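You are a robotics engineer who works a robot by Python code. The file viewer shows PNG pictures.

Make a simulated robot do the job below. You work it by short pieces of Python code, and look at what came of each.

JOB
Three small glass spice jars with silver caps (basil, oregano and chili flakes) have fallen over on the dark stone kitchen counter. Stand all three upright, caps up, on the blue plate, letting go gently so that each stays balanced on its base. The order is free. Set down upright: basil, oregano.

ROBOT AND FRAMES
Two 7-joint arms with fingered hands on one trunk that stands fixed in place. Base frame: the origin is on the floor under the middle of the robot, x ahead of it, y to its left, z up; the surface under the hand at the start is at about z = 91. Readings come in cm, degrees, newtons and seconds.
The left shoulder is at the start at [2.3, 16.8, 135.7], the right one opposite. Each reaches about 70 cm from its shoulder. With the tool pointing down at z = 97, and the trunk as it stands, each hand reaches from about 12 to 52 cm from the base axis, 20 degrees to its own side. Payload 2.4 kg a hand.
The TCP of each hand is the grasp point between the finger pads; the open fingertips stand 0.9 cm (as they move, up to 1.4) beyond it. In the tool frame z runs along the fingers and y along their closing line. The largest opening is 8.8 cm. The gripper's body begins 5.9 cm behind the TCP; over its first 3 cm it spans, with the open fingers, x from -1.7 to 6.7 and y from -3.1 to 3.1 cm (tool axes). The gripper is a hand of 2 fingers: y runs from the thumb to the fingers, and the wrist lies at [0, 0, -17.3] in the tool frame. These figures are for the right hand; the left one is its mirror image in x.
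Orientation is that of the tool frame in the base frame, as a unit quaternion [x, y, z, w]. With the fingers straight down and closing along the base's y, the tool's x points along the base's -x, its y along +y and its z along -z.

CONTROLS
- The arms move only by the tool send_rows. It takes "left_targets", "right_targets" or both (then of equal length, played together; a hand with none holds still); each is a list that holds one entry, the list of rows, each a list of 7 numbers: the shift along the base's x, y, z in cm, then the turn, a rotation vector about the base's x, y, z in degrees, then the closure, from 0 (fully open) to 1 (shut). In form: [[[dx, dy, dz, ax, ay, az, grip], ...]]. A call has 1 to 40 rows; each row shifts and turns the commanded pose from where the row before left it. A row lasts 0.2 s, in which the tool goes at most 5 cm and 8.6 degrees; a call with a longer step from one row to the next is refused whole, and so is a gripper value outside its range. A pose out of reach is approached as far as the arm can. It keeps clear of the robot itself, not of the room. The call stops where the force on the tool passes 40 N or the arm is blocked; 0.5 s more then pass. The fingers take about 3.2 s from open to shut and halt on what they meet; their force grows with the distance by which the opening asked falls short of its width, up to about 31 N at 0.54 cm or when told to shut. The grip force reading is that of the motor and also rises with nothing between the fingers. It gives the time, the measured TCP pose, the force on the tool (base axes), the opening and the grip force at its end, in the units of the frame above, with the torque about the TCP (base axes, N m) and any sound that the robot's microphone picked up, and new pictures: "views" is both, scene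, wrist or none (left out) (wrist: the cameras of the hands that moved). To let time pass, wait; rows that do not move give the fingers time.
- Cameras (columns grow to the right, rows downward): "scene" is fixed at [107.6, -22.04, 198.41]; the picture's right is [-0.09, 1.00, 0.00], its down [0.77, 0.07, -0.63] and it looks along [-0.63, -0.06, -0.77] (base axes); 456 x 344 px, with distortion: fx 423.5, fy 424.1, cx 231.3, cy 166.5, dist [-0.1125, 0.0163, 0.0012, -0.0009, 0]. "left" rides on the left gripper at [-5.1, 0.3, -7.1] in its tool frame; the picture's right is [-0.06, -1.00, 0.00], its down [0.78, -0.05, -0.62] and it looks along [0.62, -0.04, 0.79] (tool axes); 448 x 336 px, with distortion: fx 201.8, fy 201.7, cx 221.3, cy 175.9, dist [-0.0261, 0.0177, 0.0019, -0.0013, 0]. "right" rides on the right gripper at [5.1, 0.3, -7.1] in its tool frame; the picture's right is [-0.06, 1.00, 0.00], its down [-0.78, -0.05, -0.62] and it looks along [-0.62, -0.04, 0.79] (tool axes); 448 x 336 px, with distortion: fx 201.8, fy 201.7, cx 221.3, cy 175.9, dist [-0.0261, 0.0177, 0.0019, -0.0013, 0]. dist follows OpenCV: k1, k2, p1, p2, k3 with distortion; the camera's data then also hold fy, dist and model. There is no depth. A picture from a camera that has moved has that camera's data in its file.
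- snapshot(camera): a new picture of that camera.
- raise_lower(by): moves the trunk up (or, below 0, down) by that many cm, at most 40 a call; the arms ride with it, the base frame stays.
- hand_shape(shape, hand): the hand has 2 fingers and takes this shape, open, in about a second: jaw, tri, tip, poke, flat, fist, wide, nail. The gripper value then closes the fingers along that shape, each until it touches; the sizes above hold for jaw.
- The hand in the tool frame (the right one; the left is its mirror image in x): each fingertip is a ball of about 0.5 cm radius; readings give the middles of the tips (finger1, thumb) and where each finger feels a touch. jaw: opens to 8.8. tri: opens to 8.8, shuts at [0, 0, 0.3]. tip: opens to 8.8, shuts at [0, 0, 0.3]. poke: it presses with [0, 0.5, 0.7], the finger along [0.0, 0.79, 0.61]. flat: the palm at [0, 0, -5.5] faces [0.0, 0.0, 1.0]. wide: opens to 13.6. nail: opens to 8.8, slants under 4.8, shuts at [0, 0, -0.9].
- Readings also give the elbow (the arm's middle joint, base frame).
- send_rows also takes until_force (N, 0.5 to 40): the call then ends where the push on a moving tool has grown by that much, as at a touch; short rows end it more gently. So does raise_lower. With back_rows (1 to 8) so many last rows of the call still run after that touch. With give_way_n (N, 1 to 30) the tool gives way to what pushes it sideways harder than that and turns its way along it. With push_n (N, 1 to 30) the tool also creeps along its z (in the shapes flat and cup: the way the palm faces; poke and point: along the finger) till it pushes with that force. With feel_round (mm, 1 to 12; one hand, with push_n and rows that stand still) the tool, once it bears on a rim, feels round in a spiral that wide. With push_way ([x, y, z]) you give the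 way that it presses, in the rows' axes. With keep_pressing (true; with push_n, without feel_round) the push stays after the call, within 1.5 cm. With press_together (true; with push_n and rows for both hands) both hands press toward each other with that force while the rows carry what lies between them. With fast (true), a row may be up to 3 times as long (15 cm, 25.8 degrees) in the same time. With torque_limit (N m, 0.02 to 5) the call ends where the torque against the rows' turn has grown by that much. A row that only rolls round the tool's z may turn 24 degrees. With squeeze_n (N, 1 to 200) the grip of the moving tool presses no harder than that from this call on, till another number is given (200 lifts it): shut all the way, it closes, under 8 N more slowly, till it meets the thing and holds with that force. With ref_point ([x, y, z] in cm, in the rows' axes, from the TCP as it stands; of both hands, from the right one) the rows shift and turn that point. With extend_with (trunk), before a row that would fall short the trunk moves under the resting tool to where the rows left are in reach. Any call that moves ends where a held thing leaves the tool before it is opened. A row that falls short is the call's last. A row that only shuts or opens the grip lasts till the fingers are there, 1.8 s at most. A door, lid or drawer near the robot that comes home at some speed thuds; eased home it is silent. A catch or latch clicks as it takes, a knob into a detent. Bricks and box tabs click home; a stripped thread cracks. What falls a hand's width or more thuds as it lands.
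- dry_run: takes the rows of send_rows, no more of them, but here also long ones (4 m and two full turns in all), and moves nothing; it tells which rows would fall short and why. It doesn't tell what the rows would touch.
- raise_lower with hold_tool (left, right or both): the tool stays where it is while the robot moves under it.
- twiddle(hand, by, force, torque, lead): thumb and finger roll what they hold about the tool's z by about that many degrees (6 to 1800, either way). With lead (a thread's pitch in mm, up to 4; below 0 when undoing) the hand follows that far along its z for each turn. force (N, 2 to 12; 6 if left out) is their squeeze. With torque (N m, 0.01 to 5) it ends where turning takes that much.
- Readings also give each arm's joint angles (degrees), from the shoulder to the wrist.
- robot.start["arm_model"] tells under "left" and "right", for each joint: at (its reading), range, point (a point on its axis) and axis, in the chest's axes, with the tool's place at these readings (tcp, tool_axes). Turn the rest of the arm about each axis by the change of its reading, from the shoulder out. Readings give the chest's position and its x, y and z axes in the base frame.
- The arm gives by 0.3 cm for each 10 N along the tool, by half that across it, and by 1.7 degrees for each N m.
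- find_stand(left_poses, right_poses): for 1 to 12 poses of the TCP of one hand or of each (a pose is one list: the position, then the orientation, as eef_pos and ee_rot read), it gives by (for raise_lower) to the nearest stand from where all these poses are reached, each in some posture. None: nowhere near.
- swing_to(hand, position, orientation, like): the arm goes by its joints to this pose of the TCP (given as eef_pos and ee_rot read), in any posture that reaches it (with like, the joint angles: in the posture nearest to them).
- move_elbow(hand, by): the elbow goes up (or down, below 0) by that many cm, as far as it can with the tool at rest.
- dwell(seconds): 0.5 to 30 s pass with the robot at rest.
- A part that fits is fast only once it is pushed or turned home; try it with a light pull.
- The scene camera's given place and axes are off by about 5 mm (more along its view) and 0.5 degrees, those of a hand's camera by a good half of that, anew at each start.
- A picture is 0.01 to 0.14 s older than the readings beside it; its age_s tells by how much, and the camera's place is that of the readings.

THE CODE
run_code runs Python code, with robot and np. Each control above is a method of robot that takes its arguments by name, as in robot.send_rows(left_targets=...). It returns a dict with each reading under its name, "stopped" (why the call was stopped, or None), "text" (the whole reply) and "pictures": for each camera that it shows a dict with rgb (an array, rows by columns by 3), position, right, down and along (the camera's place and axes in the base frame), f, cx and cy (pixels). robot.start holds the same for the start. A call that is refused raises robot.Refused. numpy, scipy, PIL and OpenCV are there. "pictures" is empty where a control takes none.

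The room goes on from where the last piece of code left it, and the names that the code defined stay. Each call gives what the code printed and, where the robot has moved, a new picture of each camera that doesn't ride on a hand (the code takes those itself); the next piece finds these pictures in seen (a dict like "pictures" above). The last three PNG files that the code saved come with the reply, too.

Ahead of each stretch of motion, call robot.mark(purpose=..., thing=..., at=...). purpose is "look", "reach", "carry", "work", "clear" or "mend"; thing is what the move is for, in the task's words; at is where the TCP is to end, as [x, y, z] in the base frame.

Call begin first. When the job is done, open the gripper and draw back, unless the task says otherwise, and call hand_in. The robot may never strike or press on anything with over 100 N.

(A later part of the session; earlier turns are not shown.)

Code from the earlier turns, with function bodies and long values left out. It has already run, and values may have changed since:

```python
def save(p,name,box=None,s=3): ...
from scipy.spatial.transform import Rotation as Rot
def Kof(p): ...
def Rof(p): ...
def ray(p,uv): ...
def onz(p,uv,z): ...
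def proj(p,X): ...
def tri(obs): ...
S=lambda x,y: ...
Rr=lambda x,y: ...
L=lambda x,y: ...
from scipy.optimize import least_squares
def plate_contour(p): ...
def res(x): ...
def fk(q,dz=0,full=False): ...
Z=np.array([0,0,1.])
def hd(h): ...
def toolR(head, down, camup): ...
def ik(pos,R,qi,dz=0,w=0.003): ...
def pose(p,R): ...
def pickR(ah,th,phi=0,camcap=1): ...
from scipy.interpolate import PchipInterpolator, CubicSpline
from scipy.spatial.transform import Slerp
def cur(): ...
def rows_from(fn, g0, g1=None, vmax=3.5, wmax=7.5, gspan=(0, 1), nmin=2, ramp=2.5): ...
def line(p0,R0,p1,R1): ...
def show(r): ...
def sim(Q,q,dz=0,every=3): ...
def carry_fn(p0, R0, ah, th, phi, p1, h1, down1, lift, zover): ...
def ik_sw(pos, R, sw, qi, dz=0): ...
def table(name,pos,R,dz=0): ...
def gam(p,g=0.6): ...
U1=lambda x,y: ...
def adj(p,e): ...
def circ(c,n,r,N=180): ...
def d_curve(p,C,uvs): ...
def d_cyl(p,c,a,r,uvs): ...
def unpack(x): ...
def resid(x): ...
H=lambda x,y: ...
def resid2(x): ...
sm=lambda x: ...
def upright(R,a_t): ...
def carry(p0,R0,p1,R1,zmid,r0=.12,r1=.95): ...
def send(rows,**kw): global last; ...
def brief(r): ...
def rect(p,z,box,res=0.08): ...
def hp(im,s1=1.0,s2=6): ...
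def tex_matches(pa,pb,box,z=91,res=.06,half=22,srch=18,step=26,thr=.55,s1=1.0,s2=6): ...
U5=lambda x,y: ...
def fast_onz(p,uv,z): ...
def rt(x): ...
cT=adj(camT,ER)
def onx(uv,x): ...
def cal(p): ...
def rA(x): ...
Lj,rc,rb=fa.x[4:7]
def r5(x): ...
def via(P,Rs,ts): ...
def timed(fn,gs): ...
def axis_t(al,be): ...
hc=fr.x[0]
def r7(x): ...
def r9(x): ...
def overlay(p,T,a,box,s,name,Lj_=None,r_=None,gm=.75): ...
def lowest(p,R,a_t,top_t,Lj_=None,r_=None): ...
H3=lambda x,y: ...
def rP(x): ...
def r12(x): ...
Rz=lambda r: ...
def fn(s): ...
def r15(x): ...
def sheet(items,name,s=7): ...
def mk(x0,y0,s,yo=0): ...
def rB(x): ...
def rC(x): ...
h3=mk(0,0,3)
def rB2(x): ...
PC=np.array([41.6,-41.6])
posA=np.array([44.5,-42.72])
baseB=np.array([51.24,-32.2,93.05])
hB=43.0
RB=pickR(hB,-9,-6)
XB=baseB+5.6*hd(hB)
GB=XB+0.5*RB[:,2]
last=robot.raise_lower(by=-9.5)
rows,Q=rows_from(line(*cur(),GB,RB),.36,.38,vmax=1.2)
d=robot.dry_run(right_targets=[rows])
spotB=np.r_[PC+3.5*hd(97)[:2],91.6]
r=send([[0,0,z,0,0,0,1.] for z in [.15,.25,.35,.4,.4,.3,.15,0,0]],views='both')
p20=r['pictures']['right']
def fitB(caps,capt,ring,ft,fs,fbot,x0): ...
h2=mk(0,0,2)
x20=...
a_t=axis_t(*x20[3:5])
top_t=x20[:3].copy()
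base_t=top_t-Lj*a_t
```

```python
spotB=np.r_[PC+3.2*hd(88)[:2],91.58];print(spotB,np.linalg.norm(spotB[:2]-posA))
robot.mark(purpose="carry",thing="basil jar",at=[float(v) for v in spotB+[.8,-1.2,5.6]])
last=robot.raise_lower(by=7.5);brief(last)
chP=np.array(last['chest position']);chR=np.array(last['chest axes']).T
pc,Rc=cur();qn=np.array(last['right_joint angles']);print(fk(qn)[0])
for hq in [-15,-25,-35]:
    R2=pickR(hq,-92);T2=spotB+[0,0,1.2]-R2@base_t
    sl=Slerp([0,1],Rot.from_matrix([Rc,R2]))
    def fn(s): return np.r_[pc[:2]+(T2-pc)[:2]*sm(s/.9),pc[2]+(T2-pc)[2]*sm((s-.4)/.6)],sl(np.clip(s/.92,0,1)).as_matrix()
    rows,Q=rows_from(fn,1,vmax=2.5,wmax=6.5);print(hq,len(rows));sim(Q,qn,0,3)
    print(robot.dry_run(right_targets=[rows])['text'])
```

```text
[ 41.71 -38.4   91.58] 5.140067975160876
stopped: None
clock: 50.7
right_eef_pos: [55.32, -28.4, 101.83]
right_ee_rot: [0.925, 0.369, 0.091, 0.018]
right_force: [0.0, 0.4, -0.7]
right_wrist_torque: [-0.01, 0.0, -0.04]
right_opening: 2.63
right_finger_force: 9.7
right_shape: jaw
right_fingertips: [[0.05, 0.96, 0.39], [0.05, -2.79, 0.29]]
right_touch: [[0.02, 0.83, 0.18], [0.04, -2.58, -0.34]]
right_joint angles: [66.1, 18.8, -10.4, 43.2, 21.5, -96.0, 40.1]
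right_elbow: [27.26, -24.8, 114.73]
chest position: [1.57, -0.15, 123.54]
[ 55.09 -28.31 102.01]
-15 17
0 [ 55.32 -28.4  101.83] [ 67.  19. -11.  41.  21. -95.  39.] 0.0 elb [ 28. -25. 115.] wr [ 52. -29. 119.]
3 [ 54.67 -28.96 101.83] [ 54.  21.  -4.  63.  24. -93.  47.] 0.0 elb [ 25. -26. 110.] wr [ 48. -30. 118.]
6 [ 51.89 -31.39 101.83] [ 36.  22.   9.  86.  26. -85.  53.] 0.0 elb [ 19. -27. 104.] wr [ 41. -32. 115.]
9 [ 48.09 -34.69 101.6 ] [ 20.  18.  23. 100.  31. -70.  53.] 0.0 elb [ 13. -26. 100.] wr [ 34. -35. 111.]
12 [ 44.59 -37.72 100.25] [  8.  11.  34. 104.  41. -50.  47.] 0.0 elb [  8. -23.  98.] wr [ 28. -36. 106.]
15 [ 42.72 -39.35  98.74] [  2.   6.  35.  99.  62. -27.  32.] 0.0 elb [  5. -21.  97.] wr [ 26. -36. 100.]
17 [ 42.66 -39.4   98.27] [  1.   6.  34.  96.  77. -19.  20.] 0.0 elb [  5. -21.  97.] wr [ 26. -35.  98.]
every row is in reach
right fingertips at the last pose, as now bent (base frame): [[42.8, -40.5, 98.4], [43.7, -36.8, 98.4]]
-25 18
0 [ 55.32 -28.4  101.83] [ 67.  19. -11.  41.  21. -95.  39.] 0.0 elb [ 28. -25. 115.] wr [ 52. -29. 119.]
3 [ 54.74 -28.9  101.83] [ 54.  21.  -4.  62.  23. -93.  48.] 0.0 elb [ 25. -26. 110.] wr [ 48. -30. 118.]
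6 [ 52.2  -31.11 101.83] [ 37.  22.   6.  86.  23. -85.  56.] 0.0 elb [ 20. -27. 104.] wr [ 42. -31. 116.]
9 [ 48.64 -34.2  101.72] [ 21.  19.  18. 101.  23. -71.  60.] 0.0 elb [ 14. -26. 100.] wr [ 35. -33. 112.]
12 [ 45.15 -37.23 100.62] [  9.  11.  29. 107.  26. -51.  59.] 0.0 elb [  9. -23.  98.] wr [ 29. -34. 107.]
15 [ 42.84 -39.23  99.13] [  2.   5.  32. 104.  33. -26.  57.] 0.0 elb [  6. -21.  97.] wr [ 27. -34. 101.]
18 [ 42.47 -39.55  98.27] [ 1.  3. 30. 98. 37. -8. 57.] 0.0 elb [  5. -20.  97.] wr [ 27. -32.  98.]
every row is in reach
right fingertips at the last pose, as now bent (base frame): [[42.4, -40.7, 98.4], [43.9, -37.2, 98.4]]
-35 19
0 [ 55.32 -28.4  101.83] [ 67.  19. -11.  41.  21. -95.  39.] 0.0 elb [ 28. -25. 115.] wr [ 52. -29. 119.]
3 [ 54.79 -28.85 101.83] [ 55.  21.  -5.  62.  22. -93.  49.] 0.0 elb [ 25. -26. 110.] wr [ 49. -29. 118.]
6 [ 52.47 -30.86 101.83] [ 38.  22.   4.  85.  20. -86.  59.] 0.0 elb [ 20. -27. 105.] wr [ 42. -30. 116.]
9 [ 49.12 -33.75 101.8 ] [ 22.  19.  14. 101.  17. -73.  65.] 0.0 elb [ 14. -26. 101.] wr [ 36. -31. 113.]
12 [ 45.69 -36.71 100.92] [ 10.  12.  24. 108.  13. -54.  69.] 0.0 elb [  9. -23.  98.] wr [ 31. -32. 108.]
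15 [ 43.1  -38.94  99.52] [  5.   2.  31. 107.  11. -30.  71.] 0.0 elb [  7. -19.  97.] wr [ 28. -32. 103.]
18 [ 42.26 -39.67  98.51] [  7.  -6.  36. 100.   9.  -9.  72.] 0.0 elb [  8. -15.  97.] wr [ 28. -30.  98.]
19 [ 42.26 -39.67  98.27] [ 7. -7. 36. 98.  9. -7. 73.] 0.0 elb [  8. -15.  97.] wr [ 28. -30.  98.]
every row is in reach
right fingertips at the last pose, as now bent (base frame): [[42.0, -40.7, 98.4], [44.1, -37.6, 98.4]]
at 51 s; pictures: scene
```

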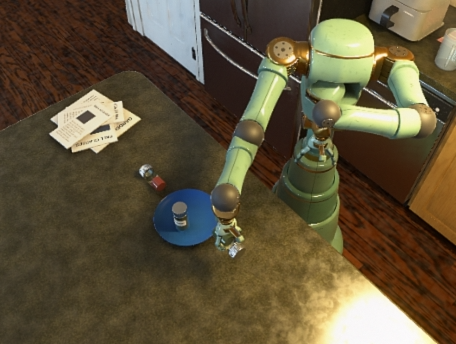

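```python
def dA(w,pos=None):
    pos=posA if pos is None else pos
    dr=np.linalg.norm(w[...,:2]-pos,axis=-1)-2.07;dz=w[...,2]-101.35
    return np.where((dr>0)&(dz>0),np.hypot(dr,dz),np.maximum(dr,dz))
def clear(p,R,fing,poss):
    a=R@a_t;T=p+R@top_t;J=np.vstack([circ(T-k*a,a,2.07,24) for k in np.linspace(0,Lj,8)])
    F=np.array([p+R@np.array(t) for t in fing])
    return round(float(min(dA(J,q).min() for q in poss)),1),round(float(min(dA(F,q).min() for q in poss)-.6),1),round(float(J[:,2].min()),1)
fingB=[(0,1,.35),(0,2.1,-.9),(0,2.9,-3),(0,-2.8,.3),(0,-2.9,-1.2),(0,-3.6,-3.3)]
hq=-28;R2=pickR(hq,-92);Tf=spotB-R2@base_t;T2=Tf+[0,0,2.2]-1.0*hd(hq)
qe,e,E=ik_sw(T2,R2,60,np.array([15,45,-25,95,130,40,0.]),0)
# shoulder is 12 lower than ik_sw assumes; refine for an elbow at z=104
def ik_ez(pos,R,ez,qi):
    def r(q):
        p,Rq,pt=fk(q,0,True);return np.r_[p-pos,30*Rot.from_matrix(Rq@R.T).as_rotvec(),pt[3][2]-ez]
    f=least_squares(r,qi,method='lm');return f.x,np.linalg.norm(f.fun)
qe,e=ik_ez(T2,R2,103.5,np.array([10,45,-15,95,130,40,0.]));print(qe,e)
for s in np.linspace(0,1,11):
    p,R,pt=fk(qn+(qe-qn)*s,0,True);print(p,R@a_t,clear(p,R,fingB,[posA]),pt[3],pt[5])
print(clear(Tf,R2,fingB,[posA]))
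```

```text
[ -9.05  43.39  -6.7  102.83 120.54  42.45  11.65] 1.926794261840432e-14
[ 55.09 -28.31 102.01] [0.73 0.69 0.03] (10.1, 14.9, 100.4) [ 27.51 -24.97 114.52] [ 51.91 -28.86 119.02]
[ 57.21 -27.63  99.78] [0.65 0.71 0.25] (11.7, 15.9, 96.9) [ 25.81 -26.08 111.64] [ 50.32 -29.98 115.48]
[ 58.53 -27.06  98.77] [0.55 0.7  0.45] (12.8, 16.5, 94.8) [ 23.74 -27.18 109.07] [ 48.37 -30.92 112.24]
[ 58.96 -26.85  98.77] [0.44 0.65 0.62] (13.5, 16.3, 93.9) [ 21.36 -28.26 106.88] [ 46.12 -31.67 109.33]
[ 58.5  -27.16  99.48] [0.32 0.57 0.75] (13.4, 15.1, 94.0) [ 18.74 -29.31 105.09] [ 43.63 -32.21 106.77]
[ 57.19 -28.09 100.52] [0.21 0.48 0.85] (12.5, 13.1, 94.6) [ 15.95 -30.34 103.73] [ 40.96 -32.53 104.57]
[ 55.15 -29.65 101.51] [0.13 0.38 0.92] (10.8, 10.3, 95.4) [ 13.06 -31.35 102.82] [ 38.14 -32.64 102.71]
[ 52.5  -31.76 102.1 ] [0.06 0.27 0.96] (8.2, 7.0, 96.0) [ 10.14 -32.33 102.36] [ 35.23 -32.53 101.21]
[ 49.34 -34.22 102.  ] [0.03 0.17 0.99] (5.2, 3.6, 96.0) [  7.28 -33.28 102.34] [ 32.26 -32.21 100.04]
[ 45.7  -36.78 101.06] [0.04 0.06 1.  ] (2.4, 1.5, 95.3) [  4.52 -34.19 102.73] [ 29.26 -31.69  99.19]
[ 41.53 -39.12  99.27] [ 0.08 -0.04  1.  ] (1.3, 1.4, 93.6) [  1.95 -35.07 103.5 ] [ 26.26 -30.99  98.67]
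(0.3, 0.4, 91.4)
at 51 s; pictures: none, as the robot has not moved
```

```python
spotB=np.r_[PC+3.25*hd(95)[:2],91.58];print(spotB,np.linalg.norm(spotB[:2]-posA))
Tf=spotB-R2@base_t;T2=Tf+[0,0,2.4]-0.6*hd(hq)
qe,e=ik_ez(T2,R2,103.5,qe);print(qe,[clear(*fk(qn+(qe-qn)*s),fingB,[posA]) for s in [.3,.8,.9,.95,1]],clear(Tf,R2,fingB,[posA]))
robot.mark(purpose="carry",thing="basil jar",at=[float(v) for v in Tf])
pp=pose(T2,R2)
last=robot.swing_to(hand="right",position=pp[:3],orientation=pp[3:],like=[float(v) for v in qe]);brief(last)
p21=robot.snapshot(camera='right')['pictures']['right'];save(gam(p21,.75),'r.png',None,3)
l21=robot.snapshot(camera='left')['pictures']['left'];save(l21,'l.png',None,2)
```

```text
[ 41.32 -38.36  91.58] 5.396488038799052
[ -9.36  43.29  -5.91 103.15 120.98  42.    11.07] [(13.5, 16.3, 93.9), (5.0, 3.5, 96.2), (2.2, 1.4, 95.5), (1.5, 1.0, 94.8), (1.2, 1.3, 93.8)] (0.5, 0.7, 91.4)
Traceback (most recent call last):
  File "code45", line 7, in <module>
    last=robot.swing_to(hand="right",position=pp[:3],orientation=pp[3:],like=[float(v) for v in qe]);brief(last)
Refused: it found no way there; nothing moved
at 51 s; pictures: scene
```

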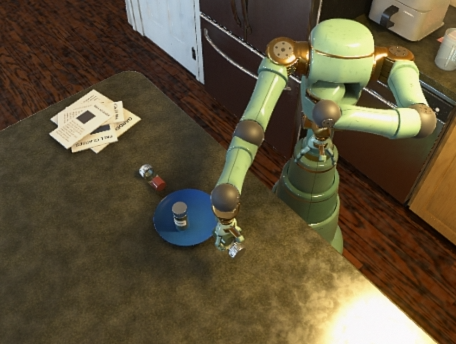

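```python
hq=-22;R2=pickR(hq,-92);Tf=spotB-R2@base_t;T2=Tf+[0,0,1.8]-0.8*hd(hq)
sl=Slerp([0,1],Rot.from_matrix([Rc,R2]))
ctrl=np.array([43.,-33.5])
def fn(s):
    t=sm(s*.8+.1);t=(t-sm(.1))/(sm(.9)-sm(.1))
    return np.r_[(1-t)**2*pc[:2]+2*t*(1-t)*ctrl+t*t*T2[:2],pc[2]+(T2-pc)[2]*sm((s-.5)/.5)],sl(np.clip(s/.9,0,1)).as_matrix()
rows,Q=rows_from(fn,1,vmax=2.2,wmax=6.5);print(len(rows),[clear(p,R,fingB,[posA]) for p,R in Q[8:]],clear(Tf,R2,fingB,[posA]))
for ez in [118,120,122]:
    qs,e=ik_ez(pc,Rc,ez,qn);print(ez,qs,e);sim(Q,qs,0,6)
```

```text
18 [(5.2, 6.0, 97.1), (4.9, 5.2, 96.8), (4.7, 4.4, 96.5), (4.4, 3.7, 96.1), (4.0, 3.1, 95.6), (3.5, 2.7, 95.1), (3.0, 2.5, 94.5), (2.4, 2.1, 94.0), (2.1, 1.8, 93.7), (1.8, 1.6, 93.5), (1.3, 1.3, 93.2)] (0.6, 0.6, 91.4)
118 [ 75.76  30.59 -55.73  40.68  62.46 -84.37  50.98] 5.1198657731528294e-14
0 [ 55.32 -28.4  101.83] [ 76.  31. -56.  41.  62. -84.  51.] 0.0 elb [ 27. -29. 118.] wr [ 52. -29. 119.]
6 [ 50.01 -30.89 101.83] [ 48.  60. -45.  93.  54. -60.  90.] 0.0 elb [ 15. -39. 114.] wr [ 39. -31. 115.]
12 [ 43.65 -35.46 101.31] [ -4.  68. -13. 113.  -6. -36. 154.] 0.0 elb [  5. -42. 112.] wr [ 28. -33. 107.]
18 [ 41.4  -39.17  98.87] [ -9.  23.  15. 102. -55. -14. 169.] 0.0 elb [  1. -28.  99.] wr [ 25. -33.  98.]
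120 [ 82.57  33.12 -77.23  40.68  79.82 -77.91  53.21] 4.7016938426607824e-14
0 [ 55.32 -28.4  101.83] [ 83.  33. -77.  41.  80. -78.  53.] 0.0 elb [ 27. -29. 120.] wr [ 52. -29. 119.]
6 [ 50.01 -30.89 101.83] [ 68.  65. -74.  93.  60. -50.  98.] 0.0 elb [ 16. -40. 118.] wr [ 39. -31. 115.]
12 [ 43.65 -35.46 101.31] [  5.  76. -29. 113. -13. -38. 169.] 0.01 elb [  6. -43. 116.] wr [ 28. -33. 107.]
18 [ 41.4  -39.17  98.87] [ -9.  23.  15. 102. -55. -14. 169.] 0.0 elb [  1. -28.  99.] wr [ 25. -33.  98.]
122 [ 88.26   6.18 -80.61 -16.53  88.63 -74.69  22.74] 3.441541365754797e-14
0 [ 55.32 -28.4  101.83] [ 87.  16. -82.   5.  87. -77.  34.] 1.33 elb [ 30. -22. 121.] wr [ 54. -29. 119.]
6 [ 50.01 -30.89 101.83] [ 82.  25. -75.   5.  99. -56.  33.] 11.32 elb [ 29. -26. 119.] wr [ 51. -37. 115.]
12 [ 43.65 -35.46 101.31] [ 53.  34. -34.   5. 160. -38. -38.] 17.99 elb [ 23. -31. 111.] wr [ 38. -45.  97.]
18 [ 41.4  -39.17  98.87] [ 38.  24.  28.   5. 161. -59. -75.] 13.63 elb [ 19. -29. 105.] wr [ 32. -39.  86.]
at 51 s; pictures: none, as the robot has not moved
```

```python
sim(Q,qn,0,3)
d=robot.dry_run(right_targets=[rows]);print(d['text'])
robot.mark(purpose="carry",thing="basil jar",at=[float(v) for v in Tf])
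if d['text'].startswith('every'):
    r=send(rows,views='both');p21=r['pictures']['right'];save(gam(p21,.75),'r.png',None,3);save(r['pictures']['scene'],'s.png',(145,130,275,260),8)
    l21=robot.snapshot(camera='left')['pictures']['left'];save(l21,'l.png',None,2)
```

```text
0 [ 55.32 -28.4  101.83] [ 67.  19. -11.  41.  21. -95.  39.] 0.0 elb [ 28. -25. 115.] wr [ 52. -29. 119.]
3 [ 53.59 -29.14 101.83] [ 51.  22.  -3.  67.  24. -96.  48.] 0.0 elb [ 24. -27. 109.] wr [ 47. -30. 118.]
6 [ 50.01 -30.89 101.83] [ 32.  22.   9.  93.  24. -88.  56.] 0.0 elb [ 18. -27. 103.] wr [ 39. -31. 115.]
9 [ 46.4  -33.11 101.83] [ 16.  17.  21. 108.  24. -74.  59.] 0.0 elb [ 12. -25.  99.] wr [ 32. -32. 112.]
12 [ 43.65 -35.46 101.31] [  6.   8.  30. 113.  27. -53.  58.] 0.0 elb [  7. -22.  97.] wr [ 28. -33. 107.]
15 [ 42.07 -37.57  99.86] [  1.   3.  32. 108.  36. -27.  54.] 0.0 elb [  5. -20.  97.] wr [ 26. -33. 102.]
18 [ 41.4  -39.17  98.87] [ -2.   6.  29. 102.  44. -10.  54.] 0.0 elb [  3. -21.  97.] wr [ 25. -33.  98.]
every row is in reach
right fingertips at the last pose, as now bent (base frame): [[41.4, -40.3, 99.0], [42.7, -36.7, 99.0]]
stopped: None
clock: 55.1
right_eef_pos: [41.41, -39.15, 99.14]
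right_ee_rot: [0.681, -0.135, 0.706, 0.138]
right_force: [0.5, -0.1, -1.8]
right_wrist_torque: [0.02, -0.02, -0.01]
right_opening: 2.63
right_finger_force: 9.9
right_shape: jaw
right_fingertips: [[0.05, 0.96, 0.39], [0.05, -2.79, 0.29]]
right_touch: [[-0.01, 0.78, 0.2], [0.02, -2.58, -0.34]]
right_joint angles: [-2.3, 4.5, 30.0, 102.9, 41.1, -10.8, 56.2]
right_elbow: [3.06, -20.29, 96.53]
right joints allow a turn about the tool's z of: [110.0, -360.0]
chest position: [1.31, -0.16, 123.59]
at 55 s; pictures: scene, r.png, s.png, l.png
```

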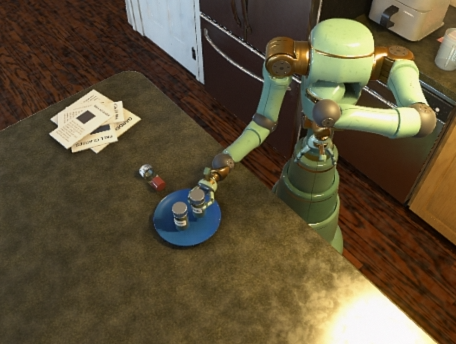

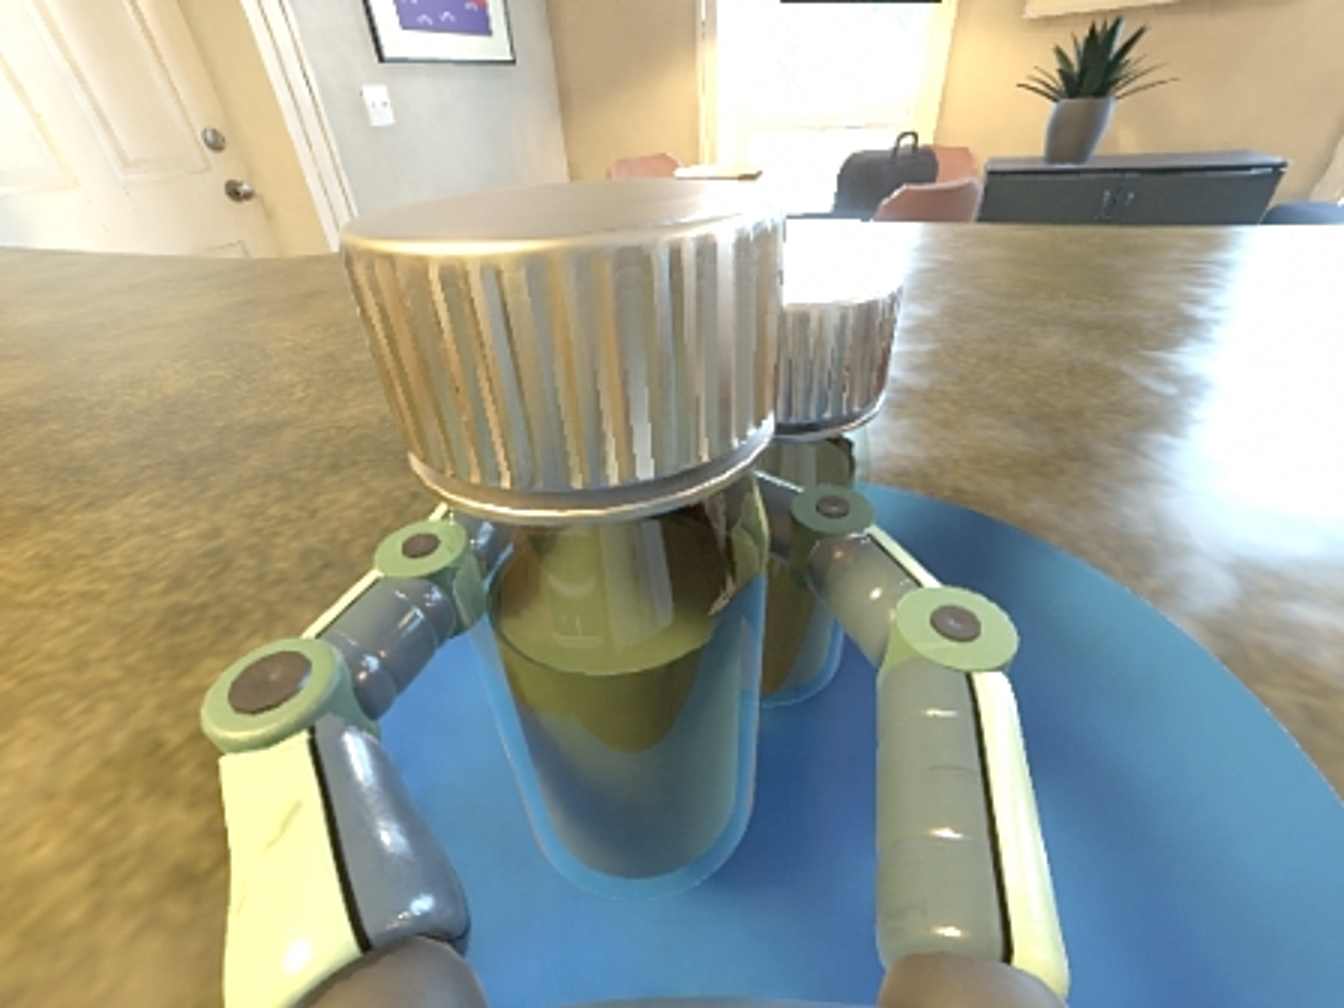

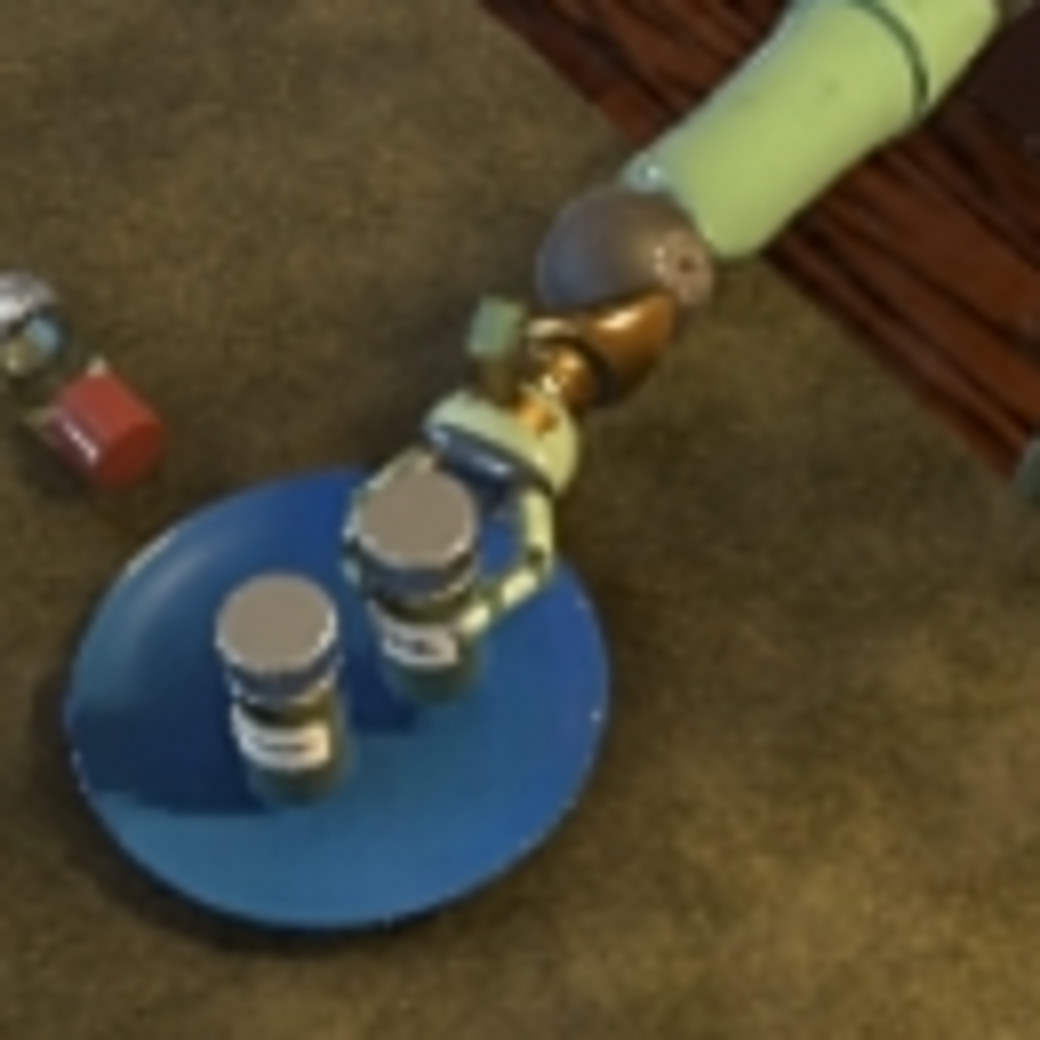

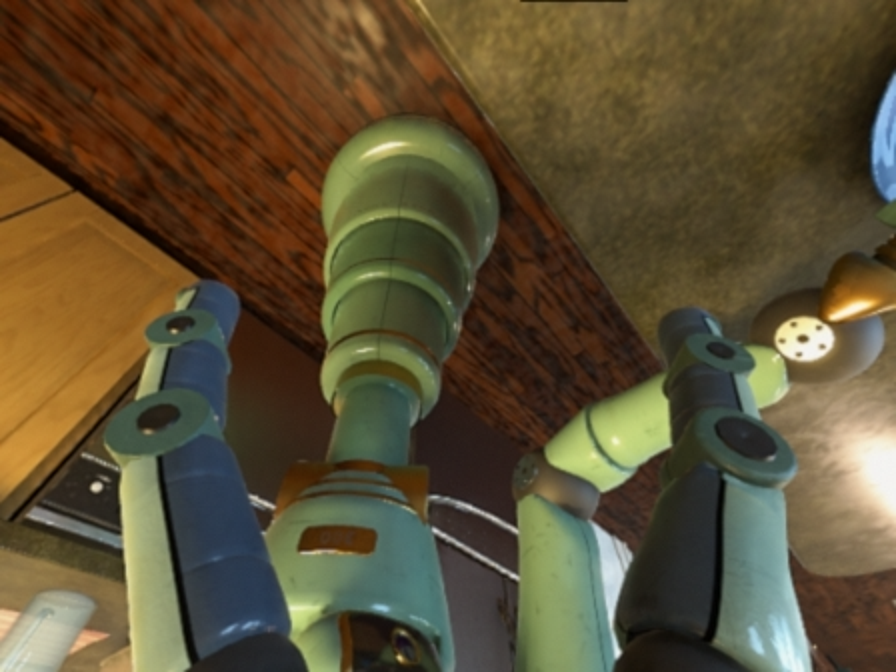

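```python
x21=fitB(h3([(352,290),(400,440),(784,235),(776,390)]),h3([(400,203),(520,186),(660,179),(345,232)]),h3([(470,513),(565,525),(680,506)]),h3([(490,608),(530,657),(610,674),(700,645),(740,590)]),h3([(520,740),(555,840),(741,700),(733,800)]),h3([(640,879)]),x20)
a_t=axis_t(*x21[3:5]);top_t=x21[:3].copy();base_t=top_t-Lj*a_t
pc,Rc=cur();print(Rc@a_t,pc+Rc@base_t)
pitch=float(np.clip(x21[3],-3.5,10))
R2=pickR(hq,-90+pitch)@Rz(-np.arctan2(a_t[1],a_t[0]));Tf=spotB-R2@base_t
print(Tf,R2@a_t,'wrist',Tf-17.3*R2[:,2],clear(Tf,R2,fingB,[posA]))
```

```text
[ 4.14 -0.73 -0.43 -3.12  0.21  4.62] 0.5364980720932123
[ 0.02 -0.01  1.  ] [ 41.   -38.14  93.53]
[ 41.65 -39.3   97.21] [-0.  0.  1.] wrist [ 25.63 -32.83  96.27] (1.3, 1.1, 91.6)
at 55 s; pictures: none, as the robot has not moved
```

```python
R2=pickR(hq,-92.2);Tf=spotB-R2@base_t
rows,Q=rows_from(line(pc,Rc,Tf+Z*.5,R2),1,vmax=.5,ramp=1)
rows+= [[0,0,-.15,0,0,0,1.]]*7
robot.mark(purpose="carry",thing="basil jar",at=[float(v) for v in Tf])
r=send(rows,until_force=2,views='both');p22=r['pictures']['right'];save(gam(p22,.75),'r.png',None,3);save(r['pictures']['scene'],'s.png',(145,170,235,255),10)
pc,Rc=cur();print(pc+Rc@base_t)
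```

```text
stopped: stopped in row 9 (right hand): the force on the tool changed by as much as was asked; the commanded pose now lies on the row's line, as far along as the tool got
clock: 57.5
right_eef_pos: [41.71, -39.26, 97.24]
right_ee_rot: [0.682, -0.131, 0.707, 0.137]
right_force: [0.7, -0.4, 0.5]
right_wrist_torque: [0.04, 0.01, 0.0]
right_opening: 2.63
right_finger_force: 10.2
right_shape: jaw
right_fingertips: [[0.05, 0.96, 0.39], [0.05, -2.79, 0.29]]
right_touch: [[-0.05, 0.8, 0.19], [0.02, -2.6, -0.22]]
right_joint angles: [-3.6, 8.4, 26.0, 97.6, 43.9, -4.3, 56.4]
right_elbow: [2.65, -21.56, 96.86]
right joints allow a turn about the tool's z of: [170.0, -360.0]
chest position: [1.28, -0.14, 123.59]
stopped in row 9 (right hand): the force on the tool changed by as much as was asked; the commanded pose now lies on the row's line, as far along as the tool got
[ 41.29 -38.27  91.62]
at 57 s; pictures: scene, r.png, s.png
```

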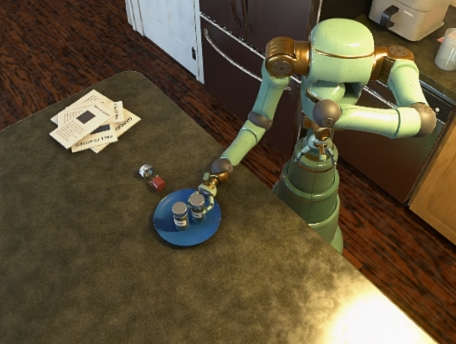

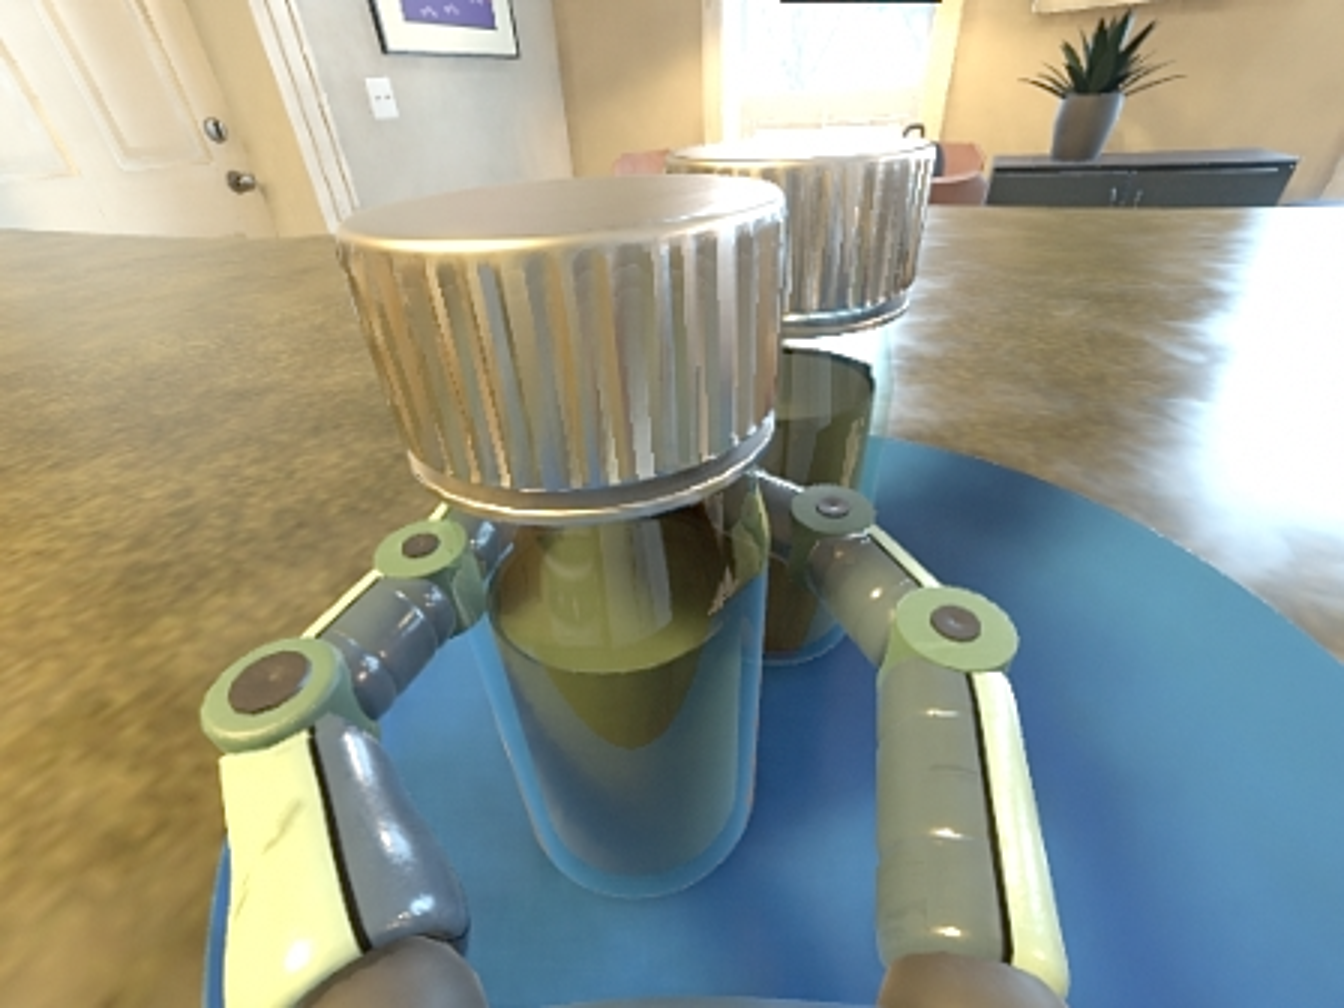

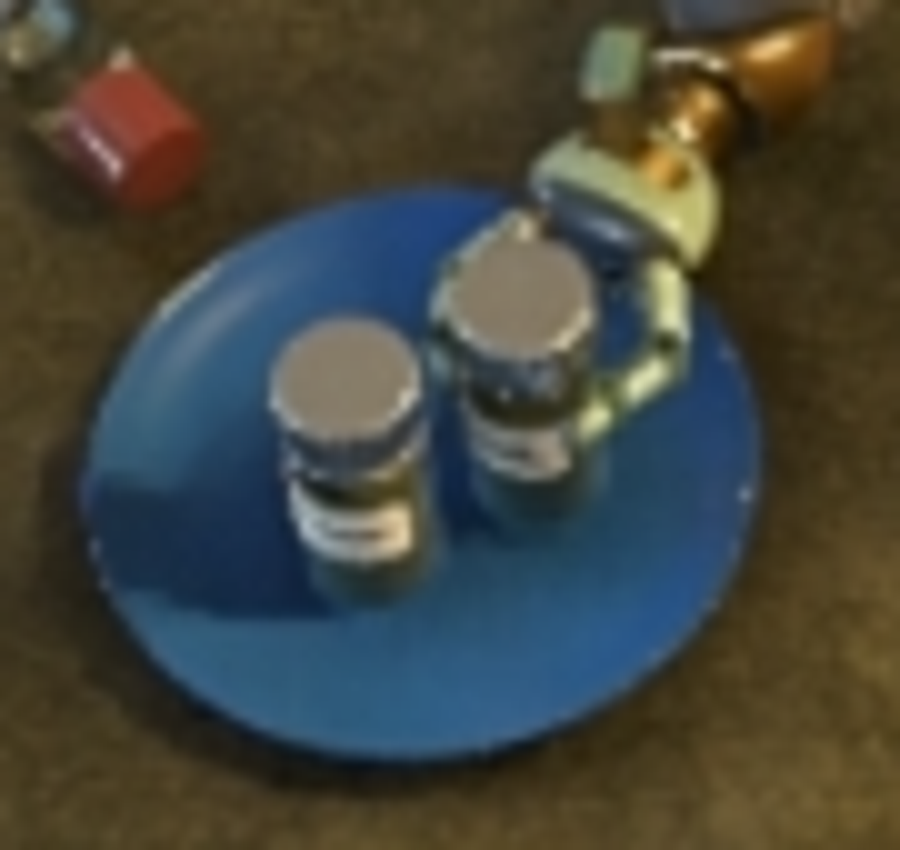

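```python
robot.mark(purpose="clear",thing="basil jar",at=[float(v) for v in pc-5*hd(hq)+[0,0,3]])
r=send([[0,0,0,0,0,0,1.]]*3,squeeze_n=4,views='wrist');p23=r['pictures']['right'];save(gam(p23,.75),'r.png',None,3)
```

```text
stopped: None
clock: 58.5
right_eef_pos: [41.7, -39.25, 97.23]
right_ee_rot: [0.682, -0.132, 0.706, 0.138]
right_force: [0.0, 0.6, 0.7]
right_mean force: [-0.36, 0.44, 1.13]
right_wrist_torque: [0.0, -0.02, 0.02]
right_opening: 2.62
right_finger_force: 4.3
right_shape: jaw
right_fingertips: [[-0.03, 1.17, 0.39], [0.08, -2.91, 0.19]]
right_touch: [[-0.13, 0.75, 0.24], [-0.05, -2.58, -0.27]]
right_joint angles: [-3.6, 8.4, 26.0, 97.6, 43.9, -4.3, 56.4]
right_elbow: [2.65, -21.56, 96.86]
right joints allow a turn about the tool's z of: [170.0, -360.0]
chest position: [1.28, -0.14, 123.59]
at 58 s; pictures: scene, r.png
```

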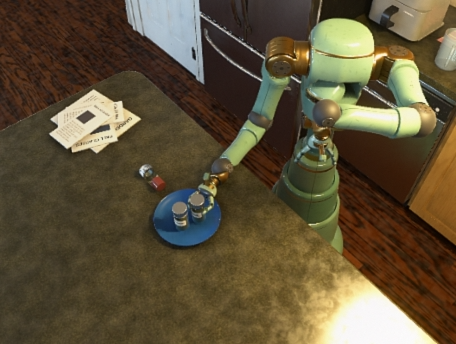

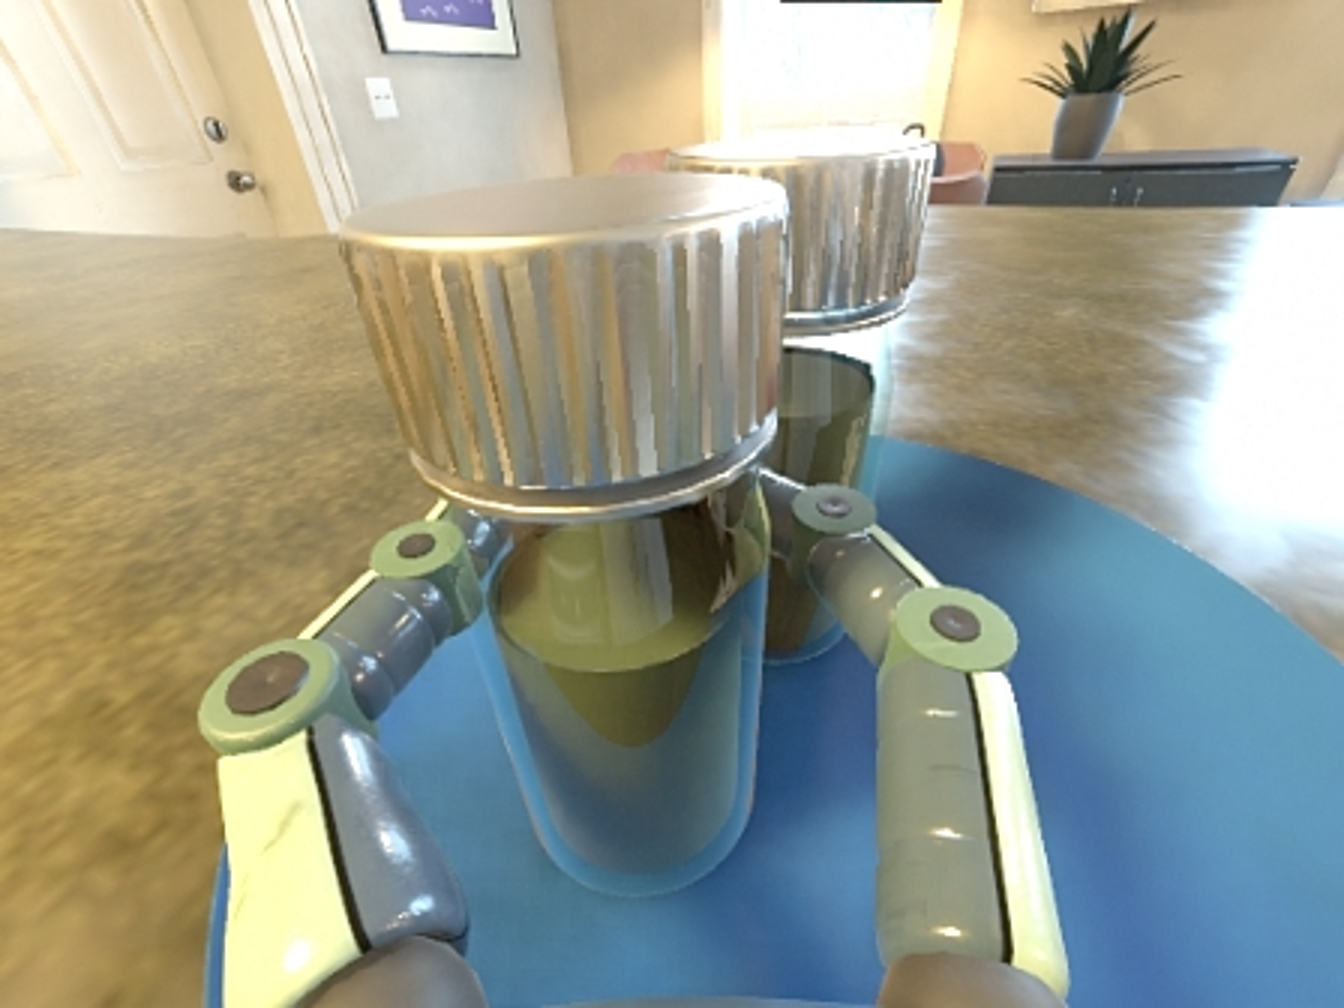

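```python
r=send([[0,0,0,0,0,0,.25]],views='wrist');p24=r['pictures']['right'];save(gam(p24,.75),'r.png',None,2)
chP=np.array(last['chest position']);chR=np.array(last['chest axes']).T
baseC=np.array([32.0,-51.6,93.0]);hC=225.
def tab2(name,p,R,ezs,qi):
    print(name)
    for ez in ezs:
        q,e=ik_ez(p,R,ez,np.array(qi,float));q=(q+180)%360-180
        if q[5]>0: q[4]+=180;q[5]*=-1;q[6]+=180;q=(q+180)%360-180
        print('  ',ez,np.round(q),round(e,2),fk(q,0,True)[2][3])
for th in [5,15,25]:
    for ph in [0,-6,6]:
        tab2('pick %d %d'%(th,ph),baseC+5.4*hd(hC)-Z*.3,pickR(hC,th,ph),[106,109,113],[15,55,25,60,70,-100,170])
for h in [25,35]:
    tab2('place %d'%h,np.array([39.5,-43.3,97]),pickR(h,-75),[101,104,107],[20,35,20,60,100,-60,0])
```

```text
stopped: None
clock: 59.8
right_eef_pos: [41.71, -39.27, 97.21]
right_ee_rot: [0.682, -0.132, 0.706, 0.139]
right_force: [-1.0, -0.2, -0.9]
right_mean force: [-0.17, 0.18, 0.39]
right_wrist_torque: [0.02, -0.03, -0.03]
right_opening: 6.72
right_finger_force: 0.1
right_shape: jaw
right_fingertips: [[0.02, 3.81, 0.22], [0.05, -3.92, 0.35]]
right_joint angles: [-3.7, 8.4, 26.0, 97.6, 43.9, -4.3, 56.4]
right_elbow: [2.65, -21.56, 96.86]
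right joints allow a turn about the tool's z of: [170.0, -360.0]
chest position: [1.3, -0.15, 123.59]
pick 5 0
   106 [  30.   37.   49.   59.    5. -105.  168.] 0.64 [ 13.9  -34.74 106.41]
   109 [  17.   52.   25.   56.   41.  -97. -176.] 0.0 [  9.34 -38.76 109.  ]
   113 [  11.   66.    3.   56.   68.  -85. -167.] 0.0 [  7.27 -41.39 113.  ]
pick 5 -6
   106 [  32.   38.   48.   55.    4. -108.  168.] 1.83 [ 14.34 -35.1  107.1 ]
   109 [  36.   42.   45.   46.    4. -105.  168.] 0.17 [ 15.07 -36.27 109.09]
   113 [  25.   63.   -3.   45.   63.  -91. -173.] 0.0 [ 10.24 -40.68 113.  ]
pick 5 6
   106 [ 17.  43.  40.  65.  26. -99. 179.] 0.0 [  9.73 -36.33 106.  ]
   109 [   6.   55.   24.   65.   50.  -90. -170.] 0.0 [  6.32 -39.42 109.  ]
   113 [  -2.   66.   10.   65.   69.  -78. -163.] 0.0 [  4.91 -41.69 113.  ]
pick 15 0
   106 [  28.   39.   53.   57.   15. -106.  167.] 1.14 [ 12.88 -35.58 106.7 ]
   109 [ 19.  51.  33.  51.  43. -97. 177.] 0.0 [  9.75 -38.64 109.  ]
   113 [   9.   65.    6.   51.   78.  -83. -175.] 0.0 [  7.02 -41.43 113.  ]
pick 15 -6
   106 [  30.   40.   51.   53.   13. -109.  168.] 2.3 [ 13.31 -35.91 107.34]
   109 [  34.   44.   48.   44.   13. -105.  167.] 0.71 [ 13.96 -37.1  109.33]
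   113 [ 26.  62.   3.  37.  67. -92. 180.] 0.0 [ 10.51 -40.6  113.  ]
pick 15 6
   106 [  26.   38.   55.   60.   17. -102.  165.] 0.01 [ 12.42 -35.19 106.01]
   109 [   6.   54.   29.   60.   57.  -88. -176.] 0.0 [  6.17 -39.45 109.  ]
   113 [  -4.   66.   14.   60.   80.  -76. -171.] 0.0 [  4.46 -41.72 113.  ]
pick 25 0
   106 [  26.   41.   56.   53.   24. -106.  165.] 1.72 [ 11.9  -36.33 107.  ]
   109 [  30.   46.   53.   43.   24. -103.  163.] 0.14 [ 12.51 -37.63 109.06]
   113 [ 12.  65.   7.  42.  86. -83. 176.] 0.0 [  7.55 -41.34 113.  ]
pick 25 -6
   106 [  28.   42.   55.   50.   23. -109.  167.] 2.83 [ 12.29 -36.61 107.56]
   109 [  32.   46.   52.   40.   22. -106.  166.] 1.34 [ 12.88 -37.81 109.58]
   113 [ 40.  53.  45.  24.  22. -99. 163.] 0.05 [ 13.63 -39.38 113.01]
pick 25 6
   106 [  24.   40.   58.   56.   26. -103.  163.] 0.64 [ 11.47 -35.99 106.39]
   109 [  8.  53.  34.  52.  62. -90. 175.] 0.0 [  6.78 -39.35 109.  ]
   113 [ -3.  66.  14.  52.  92. -75. 178.] 0.0 [  4.68 -41.71 113.  ]
place 25
   101 [ 12.  27.  47.  71.  84. -78.  11.] 0.0 [  8.63 -30.77 101.  ]
   104 [ -1.  41.  27.  71. 111. -58.   8.] 0.0 [  4.22 -35.55 104.  ]
   107 [ -7.  51.  15.  71. 130. -49.   1.] 0.0 [  3.03 -38.27 107.  ]
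place 35
   101 [ 21.  26.  53.  63.  75. -93.   4.] 1.39 [ 11.81 -30.75 102.03]
   104 [ 12.  38.  33.  58.  99. -79.   3.] 0.0 [  8.65 -34.71 104.  ]
   107 [  5.  51.  13.  58. 126. -66.  -3.] 0.0 [  6.33 -38.01 107.  ]
at 60 s; pictures: scene, r.png
```

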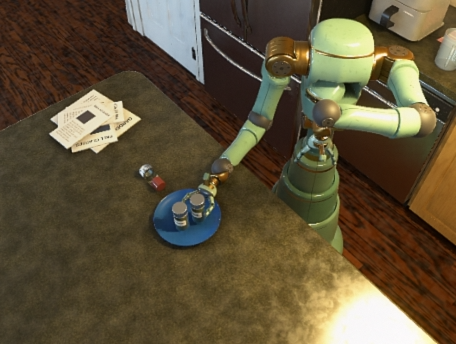

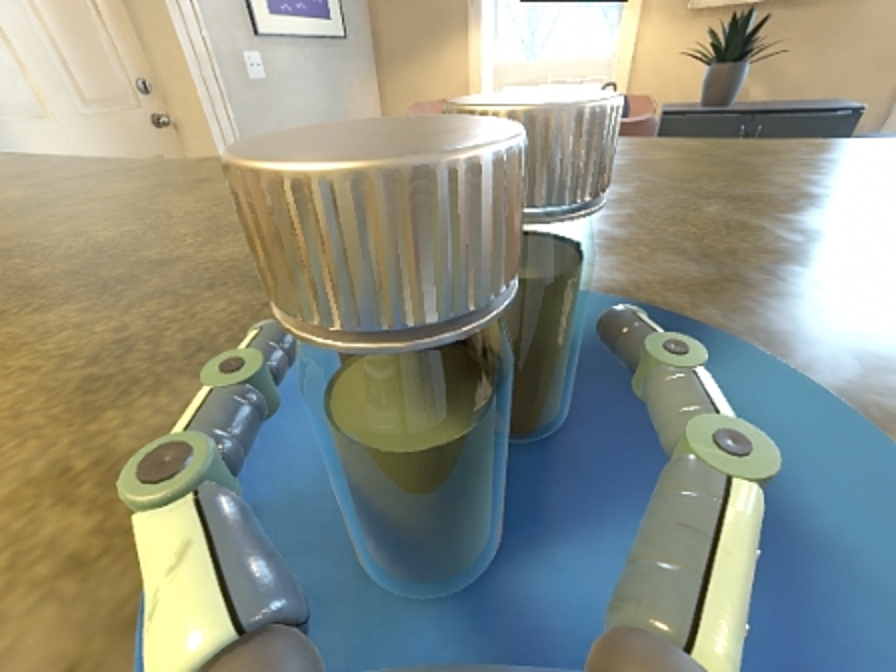

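```python
posB=np.array([41.3,-38.28])
pc,Rc=cur();qn=np.array(last['right_joint angles']);back=-hd(hq)
RC=pickR(hC,18,0);XC=baseC+5.2*hd(hC)-Z*.6;GC=XC-.33*RC[:,2];preC=GC-6*RC[:,2]
left=hd(hq+90)
P1=pc+back*3.6+left*.4+Z*1.2;P2=pc+back*7+Z*3.5
sl=Slerp([0,1],Rot.from_matrix([Rc,RC]));print(np.degrees(Rot.from_matrix(RC@Rc.T).as_rotvec()))
pf=PchipInterpolator([0,.12,.28,.85,1],np.array([pc,P1,P2,preC+[.3,2,1.6],preC]))
fn=lambda s:(pf(s),sl(np.clip((s-.12)/.86,0,1)).as_matrix())
rows,Q=rows_from(fn,.25,.36,vmax=2.2,wmax=8,gspan=(.5,1))
hand=[(0,3.9,.3),(0,-3.9,.3),(0,4.1,-1.2),(0,-3.9,-1.2),(0,3.8,-3.3),(0,-3.8,-3.3),(6.3,0,-6.5)]
print(len(rows),[round(float(min(dA(np.array([p+R@np.array(t) for t in hand]),q).min() for q in [posA,posB])-.6),1) for p,R in Q])
sim(Q,qn,0,3)
print(robot.dry_run(right_targets=[rows])['text'])
rows_in,Qi=rows_from(line(preC,RC,GC,RC),.36,vmax=1.5)
print(robot.dry_run(right_targets=[rows+rows_in])['text'])
```

```text
[121.19  24.41 -72.23]
22 [0.5, 0.6, 0.9, 1.8, 2.3, 2.7, 3.0, 3.0, 2.9, 3.0, 3.7, 4.9, 6.7, 8.8, 10.8, 12.5, 14.2, 15.8, 17.0, 18.0, 18.8, 19.3, 19.6]
0 [ 41.71 -39.27  97.21] [-3.  9. 26. 97. 44. -4. 56.] 0.0 elb [  3. -22.  97.] wr [ 26. -33.  97.]
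3 [ 38.26 -37.46  98.56] [ -8.  -0.  31. 109.  41. -11.  56.] 0.0 elb [  1. -18.  97.] wr [ 22. -31.  98.]
6 [ 35.32 -36.65 100.7 ] [  3. -20.  42. 126.  11. -37.  81.] 0.0 elb [ 5. -9. 98.] wr [ 21. -27. 104.]
9 [ 32.77 -38.83 100.67] [ 11. -19.  47. 132.  -4. -61. 103.] 0.0 elb [  9. -10.  98.] wr [ 21. -29. 109.]
12 [ 30.3  -44.18 100.55] [ 24.  -7.  58. 126.  -8. -87. 113.] 0.0 elb [ 15. -16.  99.] wr [ 21. -36. 113.]
15 [ 28.33 -50.23 100.34] [  36.    9.   66.  109.  -13. -104.  121.] 0.0 elb [ 18. -24. 102.] wr [ 22. -45. 115.]
18 [ 27.26 -54.56 100.03] [  46.   25.   70.   84.  -21. -112.  131.] 0.0 elb [ 20. -30. 107.] wr [ 23. -54. 117.]
21 [ 26.96 -56.37  98.8 ] [  56.   37.   76.   57.  -31. -112.  142.] 0.0 elb [ 19. -35. 112.] wr [ 23. -60. 115.]
22 [ 26.94 -56.66  98.42] [  56.   39.   77.   53.  -31. -111.  144.] 0.0 elb [ 19. -36. 113.] wr [ 23. -60. 115.]
every row is in reach
right fingertips at the last pose, as now bent (base frame): [[24.3, -54.0, 98.1], [29.7, -59.5, 98.1]]
every row is in reach
right fingertips at the last pose, as now bent (base frame): [[25.6, -52.7, 92.3], [31.0, -58.2, 92.4]]
at 60 s; pictures: scene
```

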